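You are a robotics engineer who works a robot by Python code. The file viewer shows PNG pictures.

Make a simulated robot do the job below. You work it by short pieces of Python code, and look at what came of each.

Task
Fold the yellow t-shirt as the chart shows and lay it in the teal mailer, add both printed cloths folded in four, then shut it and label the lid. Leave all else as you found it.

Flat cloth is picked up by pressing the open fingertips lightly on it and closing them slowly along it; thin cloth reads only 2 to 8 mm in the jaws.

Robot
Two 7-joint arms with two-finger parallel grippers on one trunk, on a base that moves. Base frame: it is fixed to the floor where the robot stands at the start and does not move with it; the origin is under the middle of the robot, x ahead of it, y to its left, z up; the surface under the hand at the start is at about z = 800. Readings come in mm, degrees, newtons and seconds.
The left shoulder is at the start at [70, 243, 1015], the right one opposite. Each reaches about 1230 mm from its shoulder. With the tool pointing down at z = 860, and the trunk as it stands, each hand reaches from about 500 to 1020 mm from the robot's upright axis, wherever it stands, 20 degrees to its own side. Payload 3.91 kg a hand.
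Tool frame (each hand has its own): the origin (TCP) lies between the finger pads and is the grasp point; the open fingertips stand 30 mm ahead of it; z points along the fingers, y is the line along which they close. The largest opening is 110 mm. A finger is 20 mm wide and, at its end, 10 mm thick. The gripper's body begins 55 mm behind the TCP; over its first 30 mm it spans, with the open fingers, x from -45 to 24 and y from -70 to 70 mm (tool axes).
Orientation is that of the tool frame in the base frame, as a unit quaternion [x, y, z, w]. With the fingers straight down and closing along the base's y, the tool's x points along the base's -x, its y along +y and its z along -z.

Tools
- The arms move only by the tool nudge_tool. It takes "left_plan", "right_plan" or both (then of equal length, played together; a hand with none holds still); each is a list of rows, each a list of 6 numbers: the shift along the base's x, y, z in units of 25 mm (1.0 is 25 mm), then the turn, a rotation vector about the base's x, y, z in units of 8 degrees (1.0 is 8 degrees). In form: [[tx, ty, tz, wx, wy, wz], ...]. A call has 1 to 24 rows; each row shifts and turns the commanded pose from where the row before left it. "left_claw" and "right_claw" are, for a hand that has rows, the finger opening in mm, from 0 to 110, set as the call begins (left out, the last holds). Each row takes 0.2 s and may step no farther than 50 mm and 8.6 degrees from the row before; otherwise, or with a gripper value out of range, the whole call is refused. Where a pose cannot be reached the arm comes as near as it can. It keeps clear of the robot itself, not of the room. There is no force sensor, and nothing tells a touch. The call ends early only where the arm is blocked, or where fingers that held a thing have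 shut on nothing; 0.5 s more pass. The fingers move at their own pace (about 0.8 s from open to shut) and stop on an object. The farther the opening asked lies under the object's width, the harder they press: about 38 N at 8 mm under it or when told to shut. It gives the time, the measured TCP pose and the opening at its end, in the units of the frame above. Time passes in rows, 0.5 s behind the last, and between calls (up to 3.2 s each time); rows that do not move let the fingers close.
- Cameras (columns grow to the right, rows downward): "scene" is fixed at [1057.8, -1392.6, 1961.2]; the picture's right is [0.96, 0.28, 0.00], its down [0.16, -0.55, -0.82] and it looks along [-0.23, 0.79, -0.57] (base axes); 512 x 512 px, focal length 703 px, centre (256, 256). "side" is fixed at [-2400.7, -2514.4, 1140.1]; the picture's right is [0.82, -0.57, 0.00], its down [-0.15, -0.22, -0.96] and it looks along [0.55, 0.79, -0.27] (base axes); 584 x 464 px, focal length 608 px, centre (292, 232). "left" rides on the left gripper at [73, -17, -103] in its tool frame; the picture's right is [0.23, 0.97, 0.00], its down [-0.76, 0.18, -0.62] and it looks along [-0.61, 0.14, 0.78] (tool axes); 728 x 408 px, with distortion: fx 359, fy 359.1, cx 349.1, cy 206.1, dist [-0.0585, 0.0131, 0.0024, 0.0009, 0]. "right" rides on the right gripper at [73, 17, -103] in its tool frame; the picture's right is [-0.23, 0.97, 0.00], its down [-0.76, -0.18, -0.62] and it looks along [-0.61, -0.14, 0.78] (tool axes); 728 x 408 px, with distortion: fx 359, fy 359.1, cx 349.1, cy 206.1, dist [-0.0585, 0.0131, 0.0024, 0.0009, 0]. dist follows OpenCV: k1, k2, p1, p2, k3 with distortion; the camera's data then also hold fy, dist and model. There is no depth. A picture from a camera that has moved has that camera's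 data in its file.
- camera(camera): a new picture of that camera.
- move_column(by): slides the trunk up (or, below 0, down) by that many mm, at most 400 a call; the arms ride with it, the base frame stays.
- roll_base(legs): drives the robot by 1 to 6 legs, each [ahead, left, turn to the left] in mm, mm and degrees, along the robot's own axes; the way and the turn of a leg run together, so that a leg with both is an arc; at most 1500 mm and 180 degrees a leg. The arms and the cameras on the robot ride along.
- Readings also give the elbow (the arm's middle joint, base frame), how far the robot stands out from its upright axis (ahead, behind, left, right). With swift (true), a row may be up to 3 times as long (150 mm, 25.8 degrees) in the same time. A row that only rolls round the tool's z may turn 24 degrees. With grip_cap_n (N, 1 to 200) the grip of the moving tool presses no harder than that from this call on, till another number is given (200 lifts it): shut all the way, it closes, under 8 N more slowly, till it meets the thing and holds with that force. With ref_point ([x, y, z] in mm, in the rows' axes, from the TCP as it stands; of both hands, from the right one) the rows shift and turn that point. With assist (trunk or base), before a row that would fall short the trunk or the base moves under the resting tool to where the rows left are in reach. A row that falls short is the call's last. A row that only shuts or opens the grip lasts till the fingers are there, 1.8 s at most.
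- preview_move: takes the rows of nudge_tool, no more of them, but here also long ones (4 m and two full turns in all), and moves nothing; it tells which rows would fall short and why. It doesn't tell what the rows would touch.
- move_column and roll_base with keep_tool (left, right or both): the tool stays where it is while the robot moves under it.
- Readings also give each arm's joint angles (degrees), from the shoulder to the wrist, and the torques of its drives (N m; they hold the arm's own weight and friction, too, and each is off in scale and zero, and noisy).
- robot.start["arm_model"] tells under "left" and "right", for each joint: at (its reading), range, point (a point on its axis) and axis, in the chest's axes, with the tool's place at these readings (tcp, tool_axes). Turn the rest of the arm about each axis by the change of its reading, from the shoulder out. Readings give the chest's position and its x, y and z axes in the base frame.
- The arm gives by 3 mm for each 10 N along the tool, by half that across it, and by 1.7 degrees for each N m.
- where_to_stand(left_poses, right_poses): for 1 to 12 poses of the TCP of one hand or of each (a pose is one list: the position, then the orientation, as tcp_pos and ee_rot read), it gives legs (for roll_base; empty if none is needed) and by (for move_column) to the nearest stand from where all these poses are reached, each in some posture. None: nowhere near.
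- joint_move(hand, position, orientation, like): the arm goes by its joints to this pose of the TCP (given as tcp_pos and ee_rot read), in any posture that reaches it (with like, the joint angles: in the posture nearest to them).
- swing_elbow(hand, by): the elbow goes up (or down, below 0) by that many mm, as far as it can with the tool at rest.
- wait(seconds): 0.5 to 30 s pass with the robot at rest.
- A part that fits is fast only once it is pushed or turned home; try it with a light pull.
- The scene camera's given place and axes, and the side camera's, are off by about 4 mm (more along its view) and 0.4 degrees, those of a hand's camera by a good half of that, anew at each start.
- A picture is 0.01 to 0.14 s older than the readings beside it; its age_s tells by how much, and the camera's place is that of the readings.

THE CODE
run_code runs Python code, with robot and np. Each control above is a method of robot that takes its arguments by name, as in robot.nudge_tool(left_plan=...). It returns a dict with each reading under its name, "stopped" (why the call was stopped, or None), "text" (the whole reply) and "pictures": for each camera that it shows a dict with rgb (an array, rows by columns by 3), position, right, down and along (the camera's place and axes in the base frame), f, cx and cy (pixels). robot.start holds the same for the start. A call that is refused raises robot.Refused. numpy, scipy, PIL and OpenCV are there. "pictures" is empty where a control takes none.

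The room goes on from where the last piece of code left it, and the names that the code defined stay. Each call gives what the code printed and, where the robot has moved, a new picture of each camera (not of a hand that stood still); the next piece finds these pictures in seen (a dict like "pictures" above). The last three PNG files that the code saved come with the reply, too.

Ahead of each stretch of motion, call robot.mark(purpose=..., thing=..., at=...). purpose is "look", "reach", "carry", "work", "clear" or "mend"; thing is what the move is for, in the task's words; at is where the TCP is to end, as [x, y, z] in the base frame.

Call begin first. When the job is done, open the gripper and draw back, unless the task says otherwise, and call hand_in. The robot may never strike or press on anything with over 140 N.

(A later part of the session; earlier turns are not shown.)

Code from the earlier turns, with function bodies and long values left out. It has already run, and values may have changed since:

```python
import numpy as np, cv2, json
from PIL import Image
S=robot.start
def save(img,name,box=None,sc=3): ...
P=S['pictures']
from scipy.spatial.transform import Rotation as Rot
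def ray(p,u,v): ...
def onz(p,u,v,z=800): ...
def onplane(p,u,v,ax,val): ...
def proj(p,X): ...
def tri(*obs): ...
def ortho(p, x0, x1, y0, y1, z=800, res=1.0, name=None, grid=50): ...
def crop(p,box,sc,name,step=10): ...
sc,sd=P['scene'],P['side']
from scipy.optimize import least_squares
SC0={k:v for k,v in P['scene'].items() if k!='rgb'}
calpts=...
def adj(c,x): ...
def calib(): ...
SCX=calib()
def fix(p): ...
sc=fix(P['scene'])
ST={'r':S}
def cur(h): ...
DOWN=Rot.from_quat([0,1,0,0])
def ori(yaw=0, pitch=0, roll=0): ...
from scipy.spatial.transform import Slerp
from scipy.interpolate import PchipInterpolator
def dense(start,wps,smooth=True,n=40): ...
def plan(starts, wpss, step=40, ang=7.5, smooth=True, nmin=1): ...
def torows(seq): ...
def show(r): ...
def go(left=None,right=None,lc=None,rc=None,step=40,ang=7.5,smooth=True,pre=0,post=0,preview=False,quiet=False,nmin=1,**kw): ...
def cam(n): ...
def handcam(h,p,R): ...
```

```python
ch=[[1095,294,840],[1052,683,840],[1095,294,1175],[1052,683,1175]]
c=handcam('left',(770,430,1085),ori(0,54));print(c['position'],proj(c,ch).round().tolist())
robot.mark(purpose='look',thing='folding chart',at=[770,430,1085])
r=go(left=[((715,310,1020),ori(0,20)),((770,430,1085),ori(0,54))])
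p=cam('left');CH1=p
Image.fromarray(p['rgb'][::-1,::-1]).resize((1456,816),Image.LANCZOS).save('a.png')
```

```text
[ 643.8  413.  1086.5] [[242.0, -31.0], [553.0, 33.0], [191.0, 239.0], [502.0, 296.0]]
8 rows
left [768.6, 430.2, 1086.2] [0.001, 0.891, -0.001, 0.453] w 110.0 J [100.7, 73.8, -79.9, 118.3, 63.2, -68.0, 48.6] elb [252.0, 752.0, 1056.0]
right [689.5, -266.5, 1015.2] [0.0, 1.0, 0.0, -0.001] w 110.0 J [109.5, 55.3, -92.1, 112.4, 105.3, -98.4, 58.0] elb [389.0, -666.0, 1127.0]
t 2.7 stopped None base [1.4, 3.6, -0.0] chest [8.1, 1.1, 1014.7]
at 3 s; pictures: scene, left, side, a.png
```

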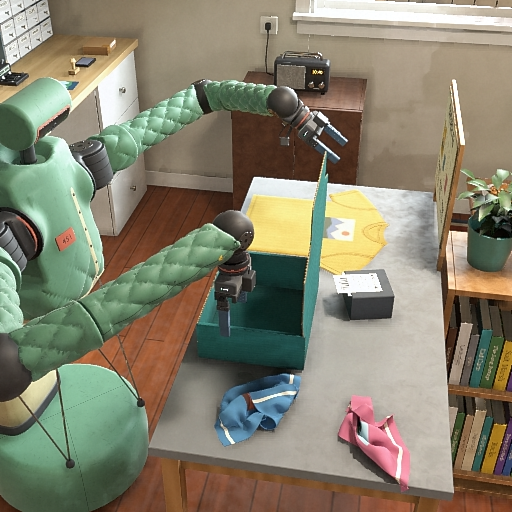

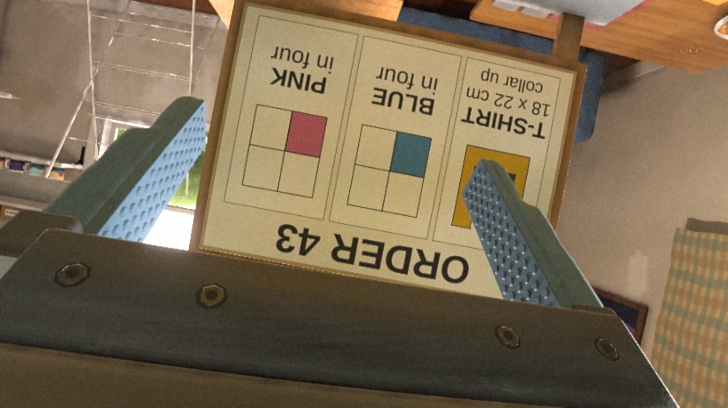

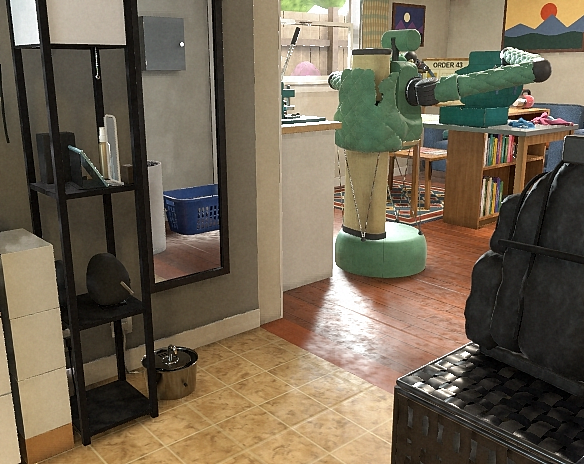

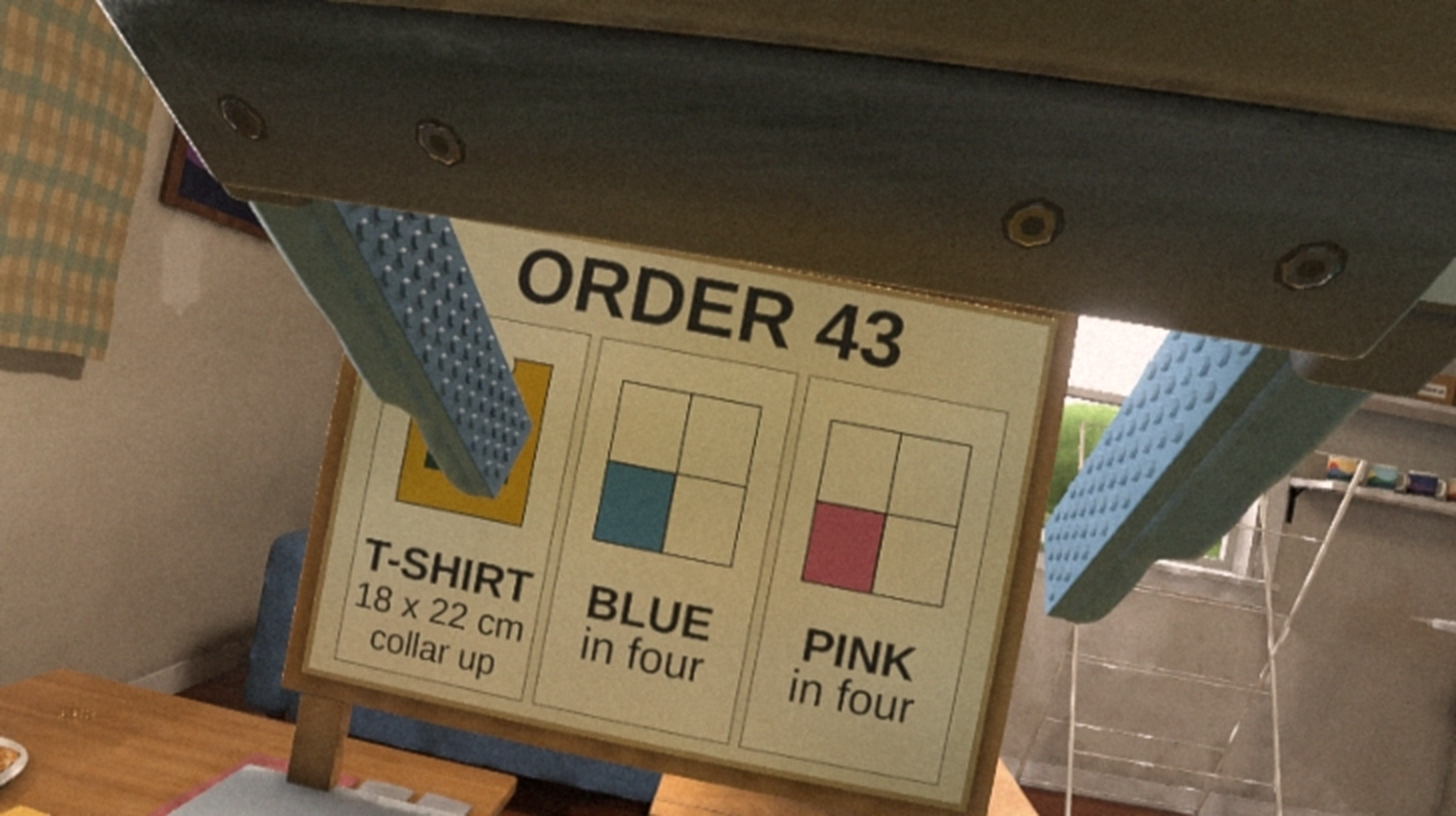

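```python
sc=cam('scene');sd=cam('side')
crop(sd,(410,45,480,110),14,'b.png')
ortho(sc,400,1150,50,800,803,0.7,'a.png')
for n,uv,z in [('desk foot',(145,188),0),('desk foot2',(115,235),0),('cab foot',(233,192),0),('base edge',(148,440),100),('table leg',(178,512),400)]:
    print(n,onz(sc,*uv,z))
print('desk corner',tri((sc,138,39),(sd,340,122)))
for u,v in [(333,277),(283,289)]: print('side floor',onz(sd,u,v,0))
crop(sc,(0,0,260,300),4,'c.png',20)
```

```text
b.png box (410, 45, 480, 110) scale 14
desk foot [-517.8 1817.6    0. ]
desk foot2 [-466.5 1318.5    0. ]
cab foot [ -23.3 1917.2    0. ]
base edge [273.2  48.8 100. ]
table leg [ 567.4 -378.9  400. ]
desk corner (array([  97. ,  643.3, 1005.8]), [244.3, 244.3])
side floor [-396.8  -36.8    0. ]
side floor [-727.9  -32.4    0. ]
c.png box (0, 0, 260, 300) scale 4
at 3 s; pictures: b.png, a.png, c.png
```

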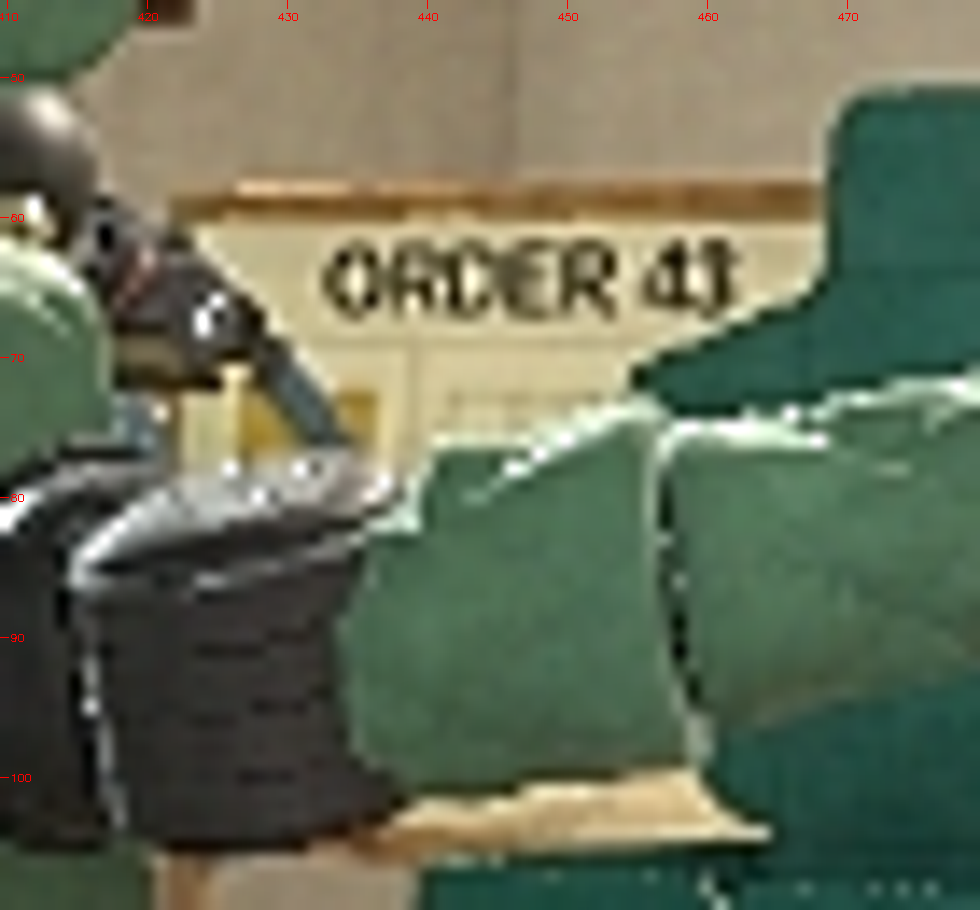

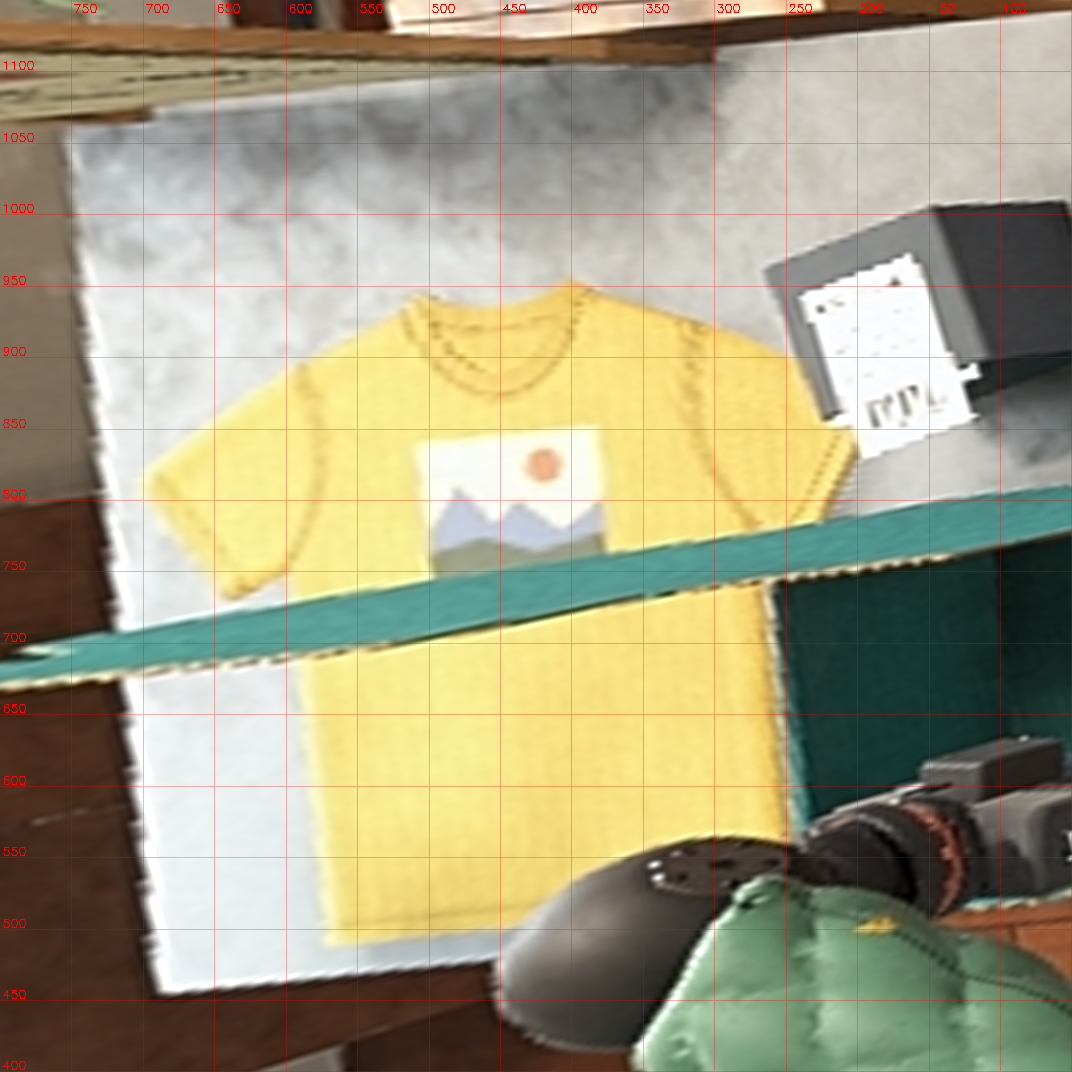

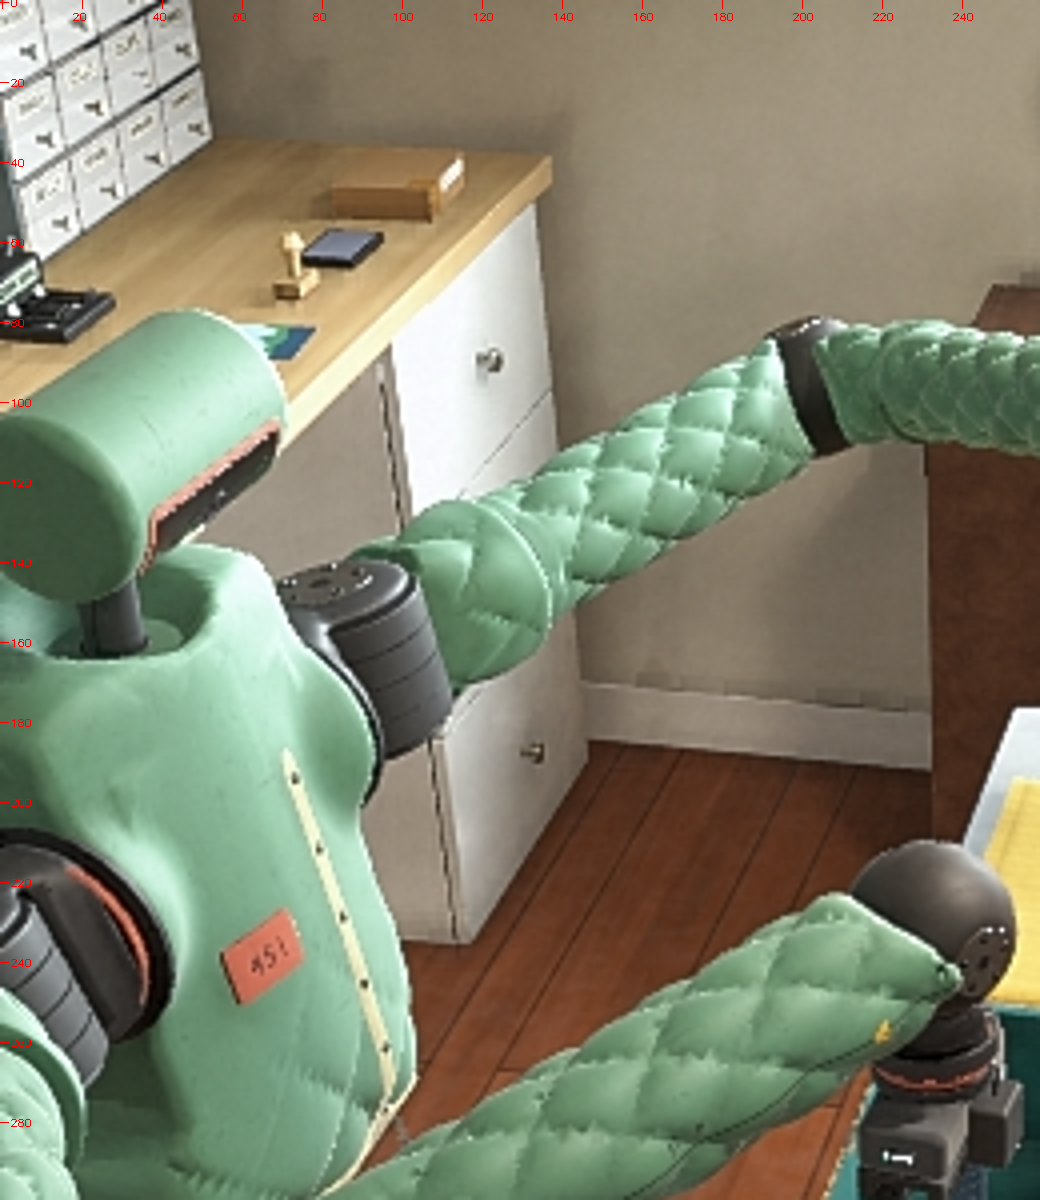

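```python
TH=5.9
RT=Rot.from_euler('z',TH,degrees=True)
def T(u,v,z): return RT.apply([u,v,z])
def iT(X): return RT.inv().apply(np.array(X,float))
def O(yaw=0,pitch=0,roll=0): return ori(yaw+TH,pitch,roll)
def orthoT(p,u0,u1,v0,v1,z=800,res=1.0,name=None,grid=50):
    q=dict(p)
    for k in('position','right','down','along'): q[k]=iT(p[k])
    return ortho(q,u0,u1,v0,v1,z,res,name,grid)
AM=S['arm_model']
def fk(h,q):
    m=AM[h];M=np.eye(3);t=np.zeros(3);pts=[];axs=[]
    for i in range(7):
        a=np.array(m['axis'][i]);a=a/np.linalg.norm(a);p=np.array(m['point'][i])
        pts.append(M@p+t);axs.append(M@a)
        Ri=Rot.from_rotvec(a*np.radians(q[i]-m['at'][i])).as_matrix()
        t=M@(p-Ri@p)+t;M=M@Ri
    return M@np.array(m['tcp'])+t,M@np.array(m['tool_axes']).T,np.array(pts),np.array(axs)
def chest(r=None):
    r=r or ST['r'];return np.array(r['chest position']),np.array(r['chest axes']).T
def chest_at(x,y,hd,z=1014):
    M=Rot.from_euler('z',hd,degrees=True).as_matrix()
    return np.array([x,y,z])+M@[8,-3,0],M@np.array(S['chest axes']).T
def ik(h,p,R,q0,ch=None,it=60):
    c,M=ch or chest();pt=M.T@(np.array(p)-c);Rt=M.T@R.as_matrix();q=np.array(q0,float);rg=np.array(AM[h]['range'])
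    for _ in range(it):
        t,A,pts,axs=fk(h,q)
        e=np.r_[pt-t,300*Rot.from_matrix(Rt@A.T).as_rotvec()]
        if np.linalg.norm(e)<0.3:break
        e*=min(1,40/np.linalg.norm(e))
        J=np.concatenate([np.cross(axs,t-pts),300*axs],1).T
        q=np.clip(q+np.degrees(J.T@np.linalg.solve(J@J.T+25*np.eye(6),e)),rg[:,0],rg[:,1])
    t,A,pts,axs=fk(h,q)
    return q,np.linalg.norm(pt-t),pts@M.T+c
r=ST['r'];c,M=chest()
t,A,pts,_=fk('left',r['left_joint angles']);print(M@t+c,r['left_tcp_pos'],M@pts[3]+c,r['left_elbow'])
# mailer
for n,uv,z in [('near right bottom',(198,356.5),800),('far right bottom',(303,369),800),('near right top',(196.5,322.5),900),('far right top',(304,337),900),('far left top',(307,257),900),('far left inner bottom',(302,290),803)]:
    print(n,iT(onz(sc,*uv,z)))
print('left cam box', iT(onz(P['left'],226,135,800)),iT(onz(P['left'],176,225,900)),iT(onz(P['left'],115,0,900)),iT(onz(P['left'],140,125,900)))
print('right cam box', iT(onz(P['right'],477,232,900)),iT(onz(P['right'],413,0,800)),iT(onz(P['right'],450,180,800)))
print('lid',iT(tri((sc,325.5,151),(sd,470,51))[0]),iT(tri((sc,327,173),(sd,454.5,71))[0]))
for n,uv,z in [('disp bottom near right',(350.5,319),800),('disp bottom far right',(391,317.5),800),('top near right',(351.5,296.5),870),('top far right',(393.5,295),870),('top far left',(384,269),870),('label',(332.5,275),872),('label',(337.5,293),872),('label',(382,290.5),872),('label',(375.5,273),872)]:
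    print(n,iT(onz(sc,*uv,z)))
orthoT(sc,480,1180,-600,680,802,0.9,'a.png')
```

```text
[ 758.6  431.4 1094.7] [768.6, 430.2, 1086.2] [ 250.1  753.3 1055.6] [252.0, 752.0, 1056.0]
near right bottom [ 556.2 -279.7  800. ]
far right bottom [ 810.2 -276.1  800. ]
near right top [ 555.  -272.2  900. ]
far right top [ 808.3 -276.9  900. ]
far left top [776.8  43.1 900. ]
far left inner bottom [769.9  24.4 803. ]
left cam box [807.6  36.  800. ] [819.1  30.5 900. ] [693.1  25.1 900. ] [751.2  23.3 900. ]
right cam box [ 811. -279.  900.] [ 646.4 -281.   800. ] [ 827.4 -282.2  800. ]
lid [ 807.5   36.9 1214.7] [ 808.8  144.9 1095.5]
disp bottom near right [907.7 -70.9 800. ]
disp bottom far right [1010.3  -45.5  800. ]
top near right [904.3 -67.1 870. ]
top far right [1008.6  -41.3  870. ]
top far left [981.5  68.5 870. ]
label [849.   13.3 872. ]
label [868.4 -61.8 872. ]
label [979.2 -30.4 872. ]
label [959.8  43.2 872. ]
at 3 s; pictures: a.png
```

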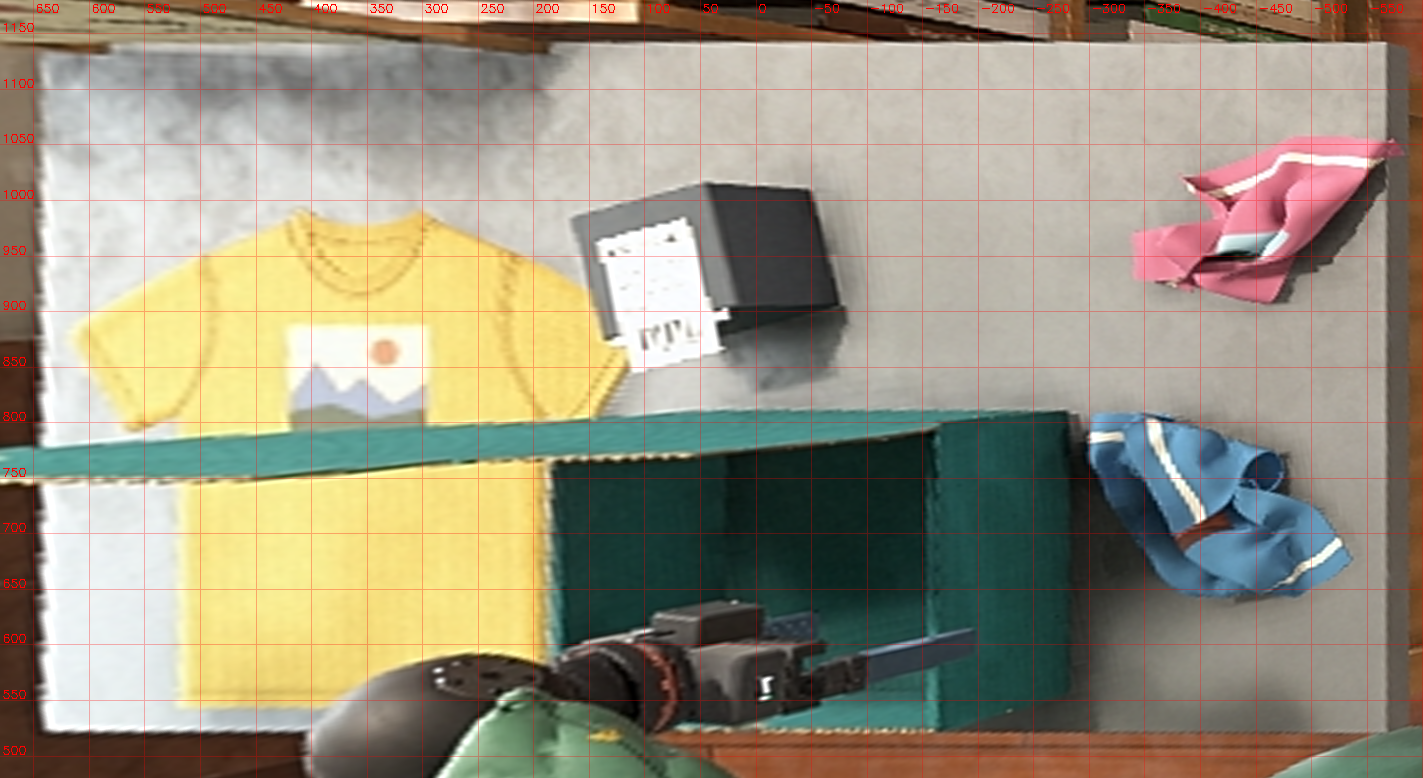

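```python
def leg_to(x,y,hd):
    bx,by,bh=ST['r']['robot x, y, heading']
    d=Rot.from_euler('z',-bh,degrees=True).apply([x-bx,y-by,0])[:2];f=np.radians(hd-bh)
    V=np.eye(2) if abs(f)<1e-4 else np.array([[np.sin(f),-(1-np.cos(f))],[1-np.cos(f),np.sin(f)]])/f
    l=np.linalg.solve(V,d);return [float(l[0]),float(l[1]),float(hd-bh)]
def roll(u,v,hd=0,**kw):
    X=T(u,v,0);r=robot.roll_base(legs=[leg_to(X[0],X[1],hd+TH)],**kw);ST['r']=r;show(r);return r
robot.mark(purpose='reach',thing='yellow t-shirt',at=T(870,590,830).tolist())
roll(5,130,-4.5)
p=cam('left');CH2=p
Image.fromarray(p['rgb'][::-1,::-1]).resize((1456,816),Image.LANCZOS).save('a.png')
```

```text
left [749.0, 575.6, 1086.2] [-0.008, 0.891, 0.004, 0.453] w 110.0 J [100.7, 73.7, -80.0, 118.3, 63.2, -68.0, 48.6] elb [225.0, 886.0, 1056.0]
right [685.2, -122.7, 1015.1] [-0.011, 1.0, 0.0, -0.001] w 110.0 J [109.5, 55.4, -92.1, 112.4, 105.3, -98.4, 58.0] elb [394.0, -529.0, 1127.0]
t 4.7 stopped None base [-13.1, 127.6, 1.2] chest [-2.0, 129.9, 1014.7]
at 5 s; pictures: scene, right, left, side, a.png
```

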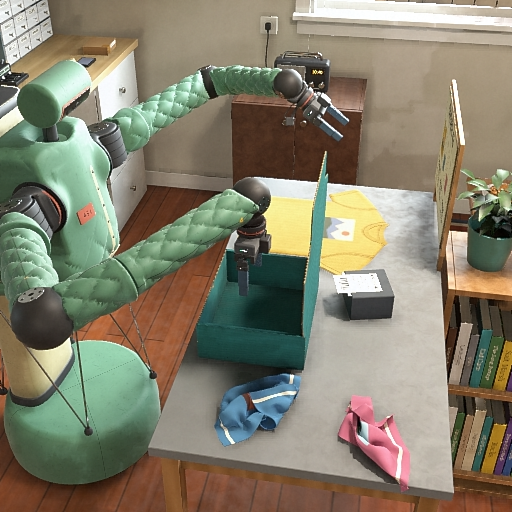

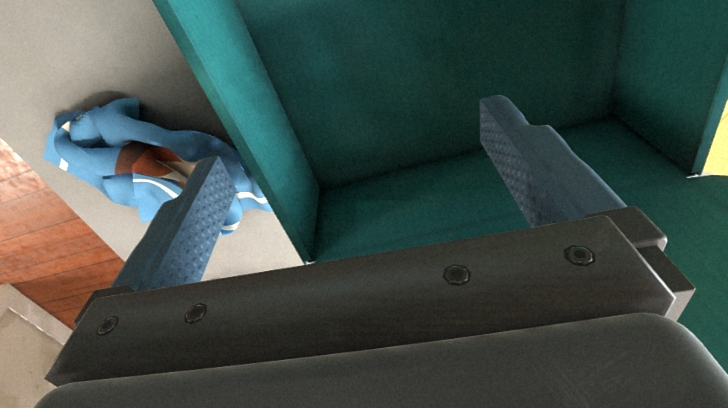

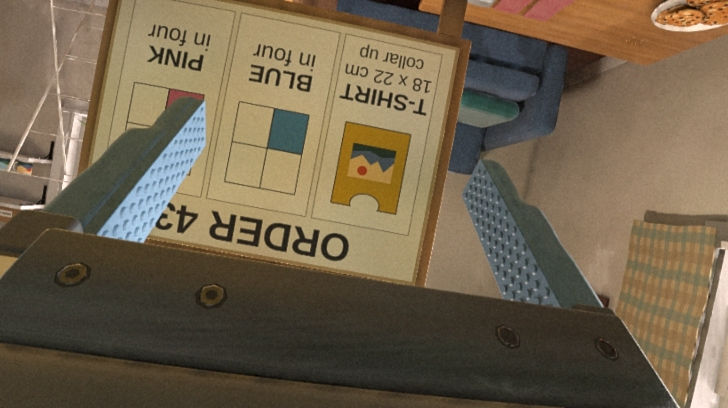

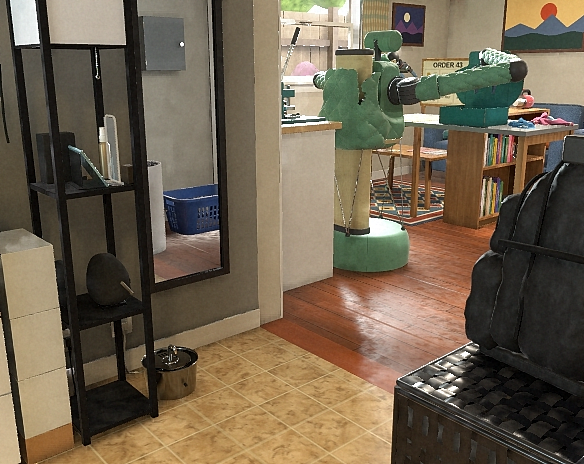

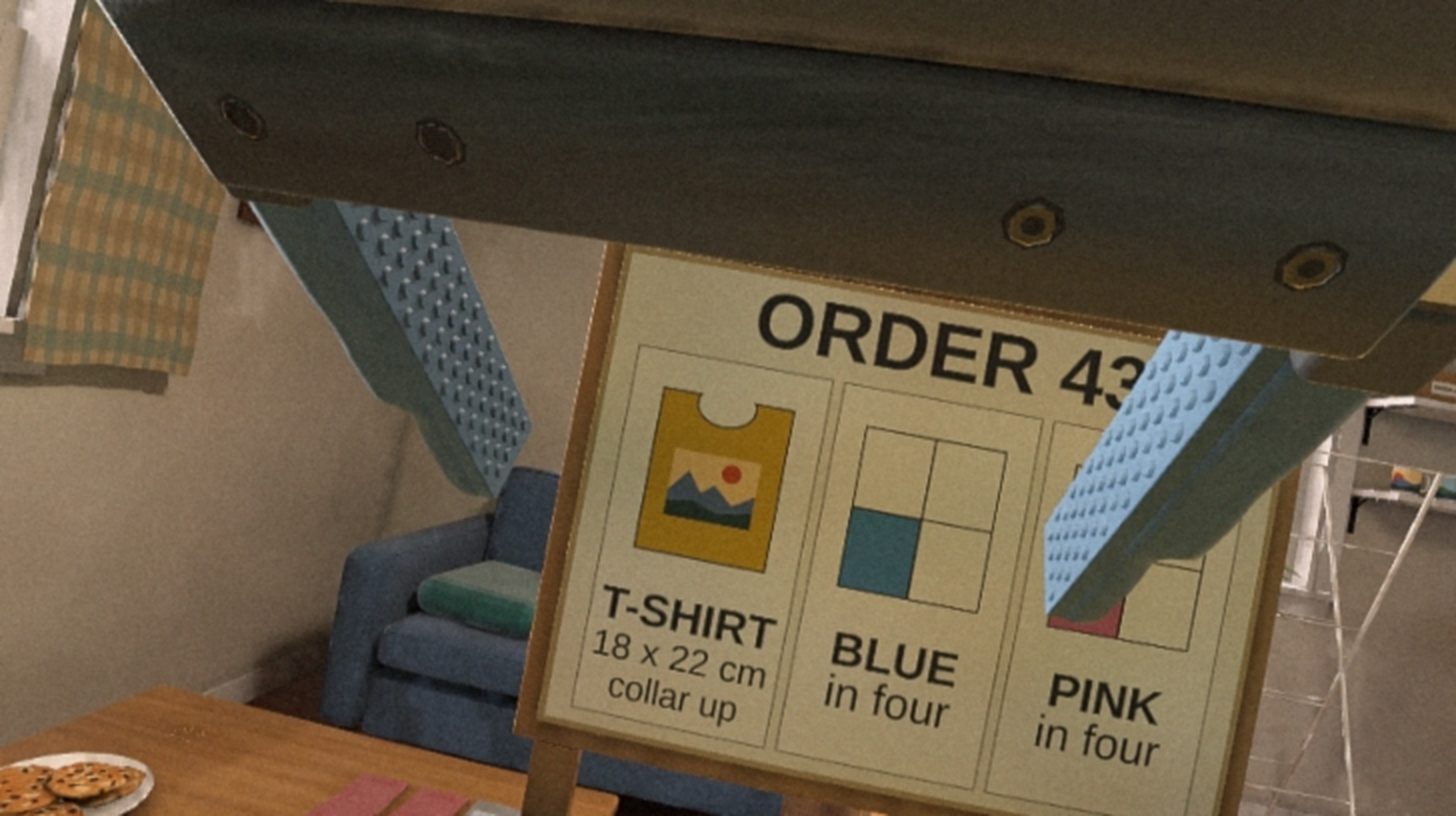

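```python
BOX1=seen['right']
roll(15,550,0)
r=robot.move_column(by=180);ST['r']=r;show(r)
sc=cam('scene');pr=cam('right')
orthoT(pr,480,1180,0,700,802,0.8,'a.png')
orthoT(sc,480,1180,0,700,802,0.8,'b.png')
for name,L,R in [('grasp',(870,590,830),(565,500,830)),('top',(870,700,1320),(565,700,1230)),('lay',(870,280,1000),(565,280,900))]:
    print(name);go(left=[(T(*L),O())],right=[(T(*R),O())],preview=True)
```

```text
left [674.5, 1062.0, 1086.1] [-0.049, 0.89, 0.024, 0.453] w 110.0 J [100.7, 73.5, -79.9, 118.4, 63.2, -68.2, 48.7] elb [126.0, 1323.0, 1057.0]
right [674.6, 360.8, 1014.9] [-0.057, 0.998, -0.001, -0.001] w 110.0 J [109.4, 55.6, -92.1, 112.4, 105.3, -98.3, 57.8] elb [420.0, -71.0, 1126.0]
t 7.4 stopped None base [-40.7, 546.8, 6.4] chest [-33.1, 551.8, 1014.7]
left [675.4, 1061.4, 1265.0] [-0.049, 0.89, 0.024, 0.453] w 110.0 J [100.8, 73.8, -80.1, 118.5, 63.2, -68.0, 48.7] elb [124.0, 1323.0, 1236.0]
right [674.8, 360.6, 1193.8] [-0.057, 0.998, -0.001, -0.002] w 110.0 J [109.6, 55.4, -92.3, 112.5, 105.4, -98.3, 58.1] elb [421.0, -71.0, 1307.0]
t 10.1 stopped None base [-40.6, 546.3, 6.4] chest [-31.2, 549.7, 1194.2]
grasp
15 rows; every row is in reach
top
11 rows; every row is in reach
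lay
19 rows; every row is in reach
at 10 s; pictures: scene, right, left, side, a.png, b.png
```

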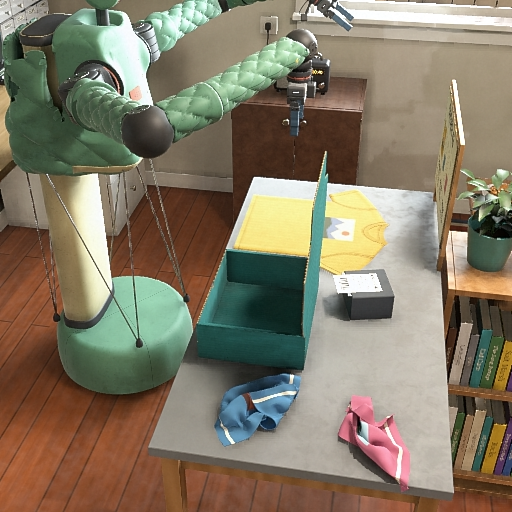

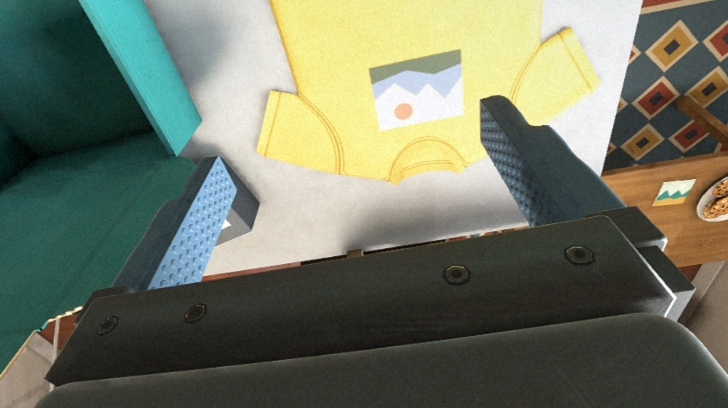

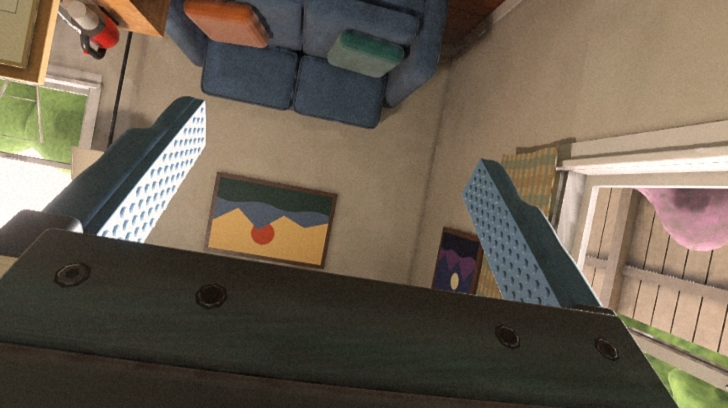

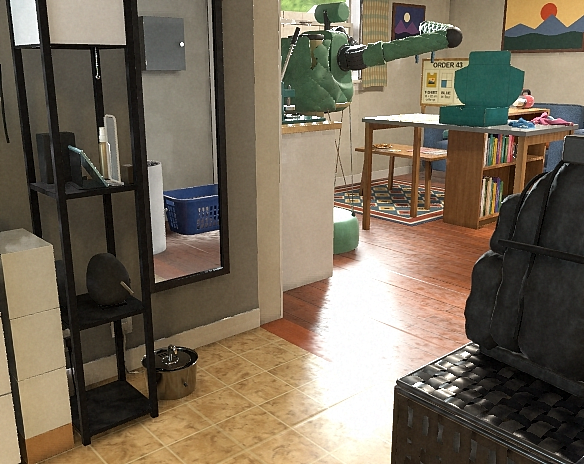

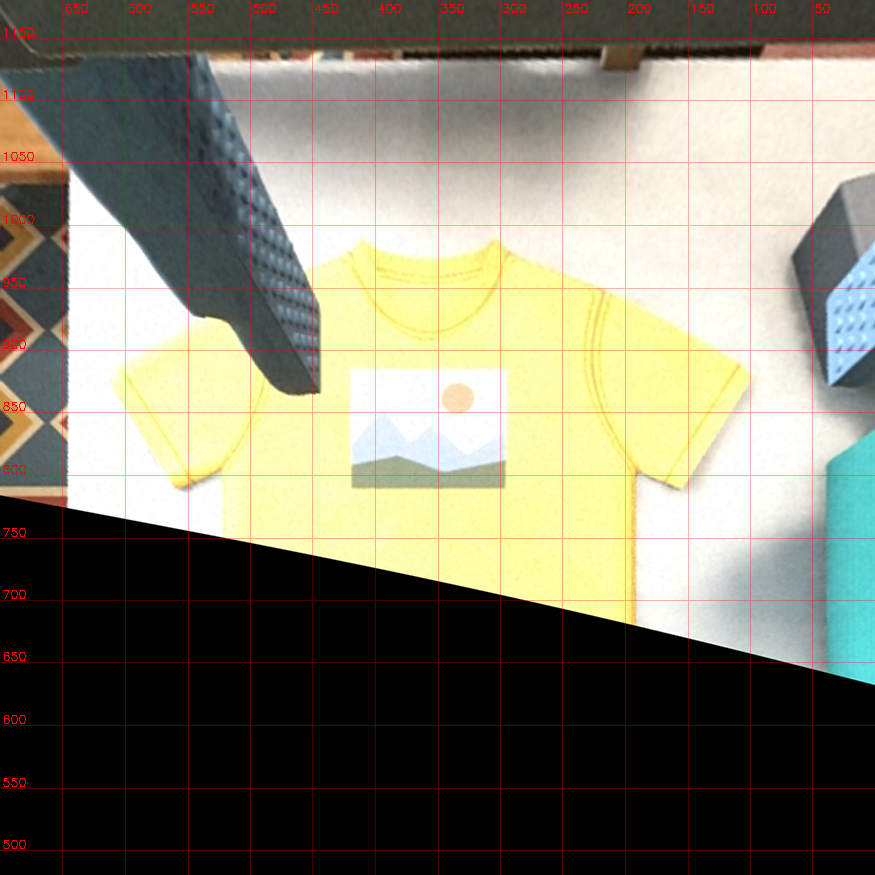

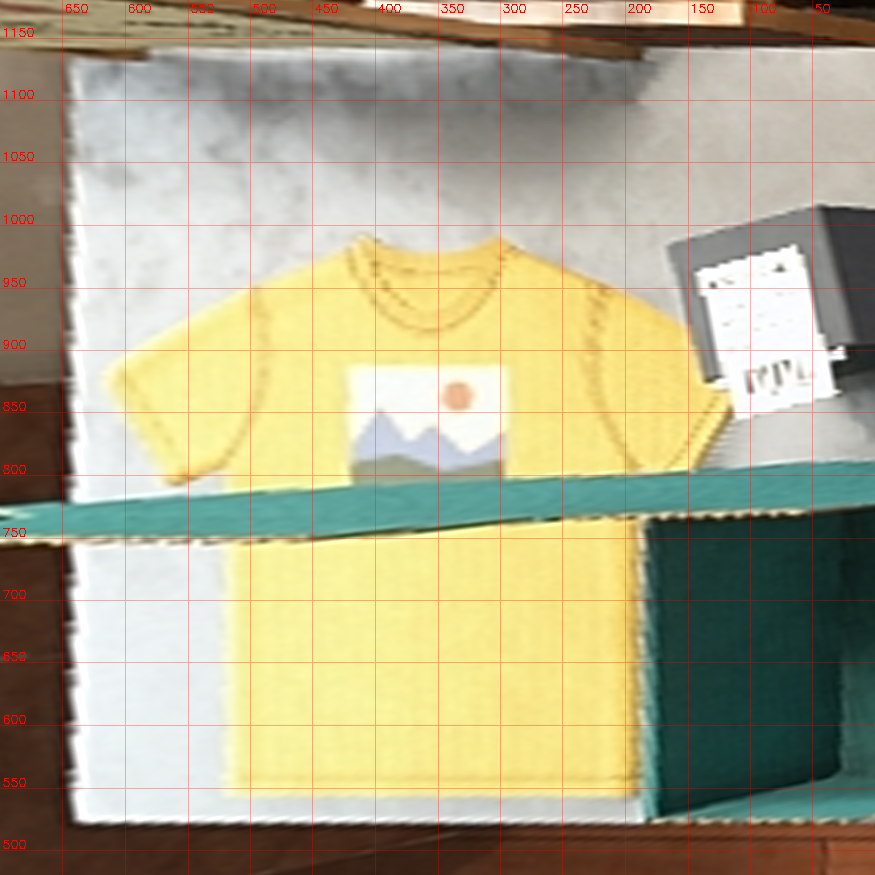

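```python
SH0=pr;SHsc=sc
robot.mark(purpose='reach',thing='yellow t-shirt',at=T(866,574,830).tolist())
r=go(left=[(T(860,640,1000),O(0,8)),(T(866,575,875),O())],right=[(T(575,460,990),O()),(T(560,498,875),O())],lc=38,rc=36,step=45)
pl=cam('left');pr=cam('right')
orthoT(pl,780,1000,440,680,802,0.3,'a.png',20)
orthoT(pr,490,710,380,620,802,0.3,'b.png',20)
```

```text
14 rows
left [802.2, 662.3, 875.8] [-0.051, 0.999, -0.002, 0.002] w 37.8 J [82.4, 25.2, -91.8, 86.5, 82.8, -84.0, 61.0] elb [476.0, 1049.0, 1127.0]
right [505.5, 552.5, 877.7] [-0.051, 0.999, 0.001, 0.002] w 35.8 J [89.4, 37.7, -105.2, 129.5, 78.7, -78.3, 93.6] elb [537.0, 64.0, 1182.0]
t 14.1 stopped None base [-39.9, 547.8, 6.1] chest [-28.1, 548.3, 1194.8]
at 14 s; pictures: scene, right, left, side, a.png, b.png
```

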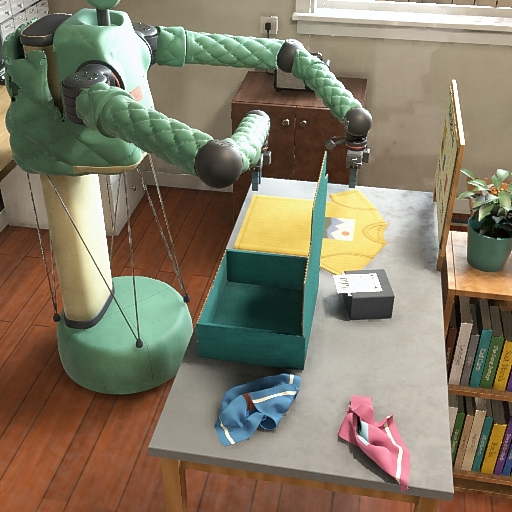

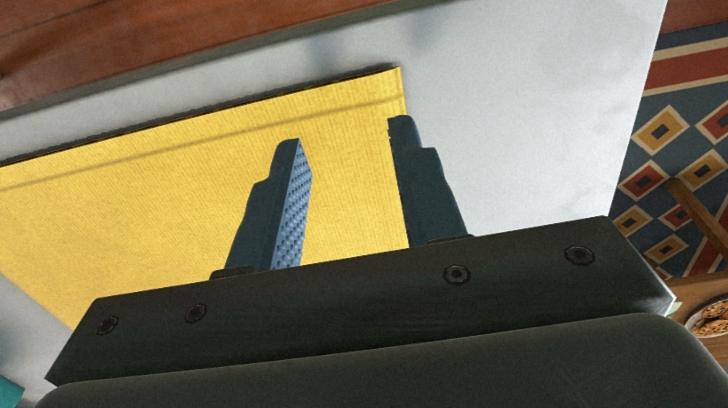

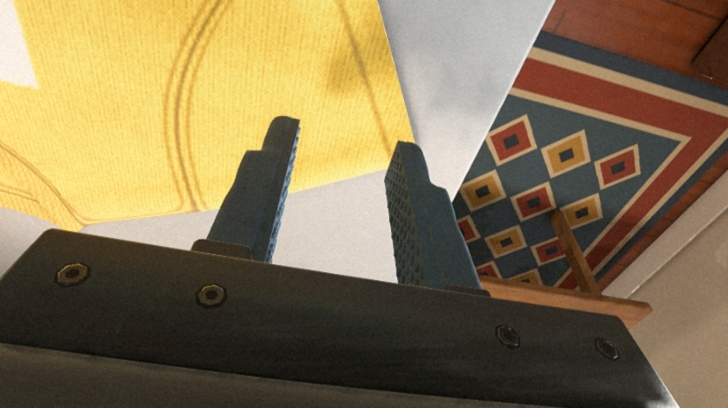

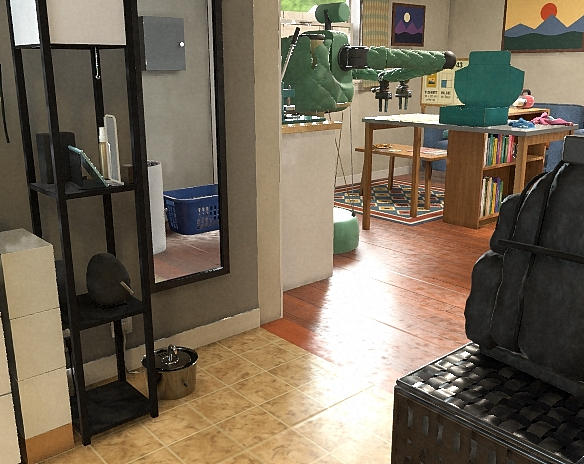

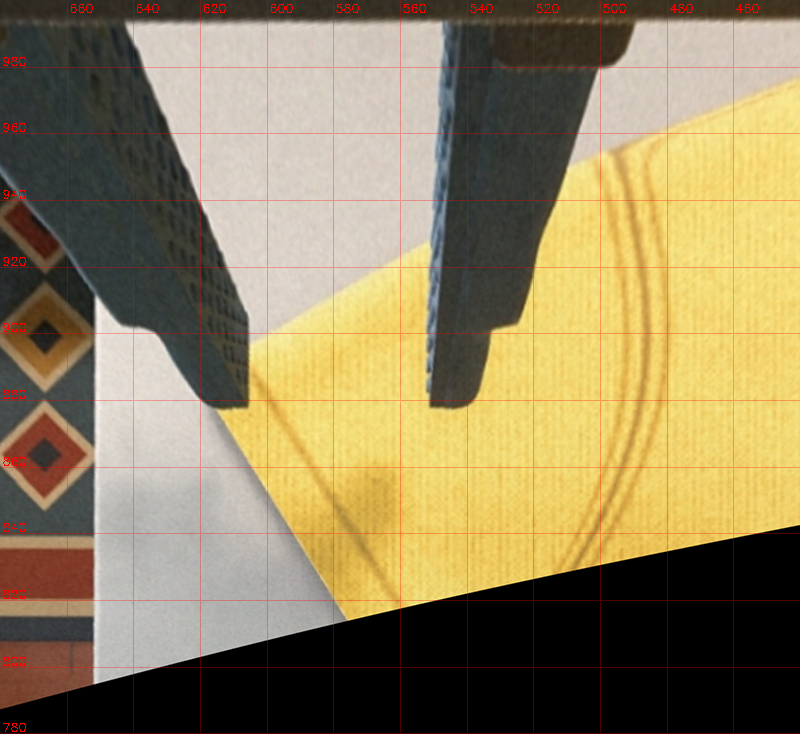

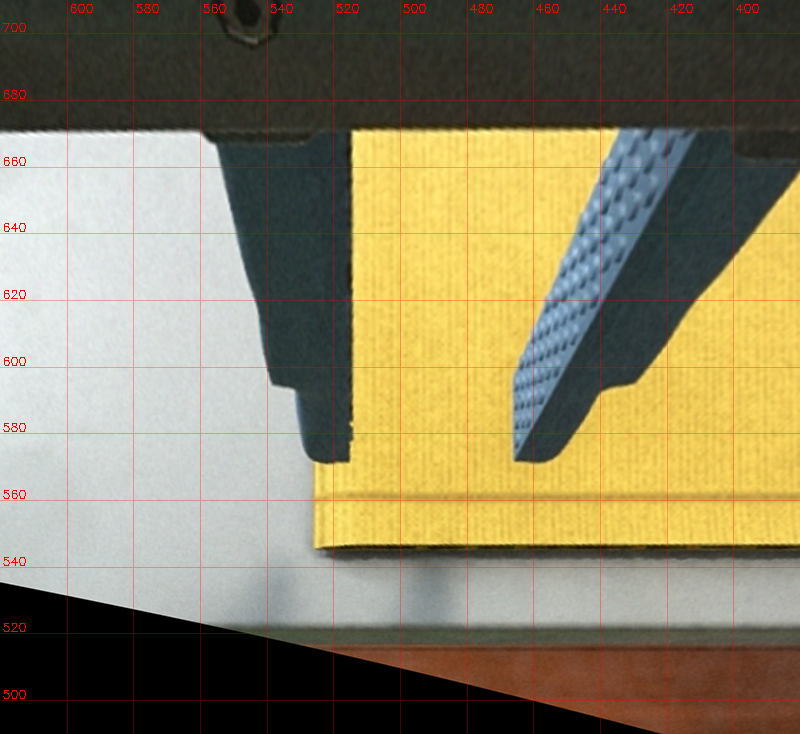

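```python
crop(pr,(300,40,440,130),9,'a.png')
crop(pl,(0,0,460,260),3,'b.png',20)
crop(SH0,(340,0,640,200),4.5,'c.png',20)
PL1,PR1=pl,pr
```

```text
a.png box (300, 40, 440, 130) scale 9
b.png box (0, 0, 460, 260) scale 3
c.png box (340, 0, 640, 200) scale 4.5
at 14 s; pictures: a.png, b.png, c.png
```

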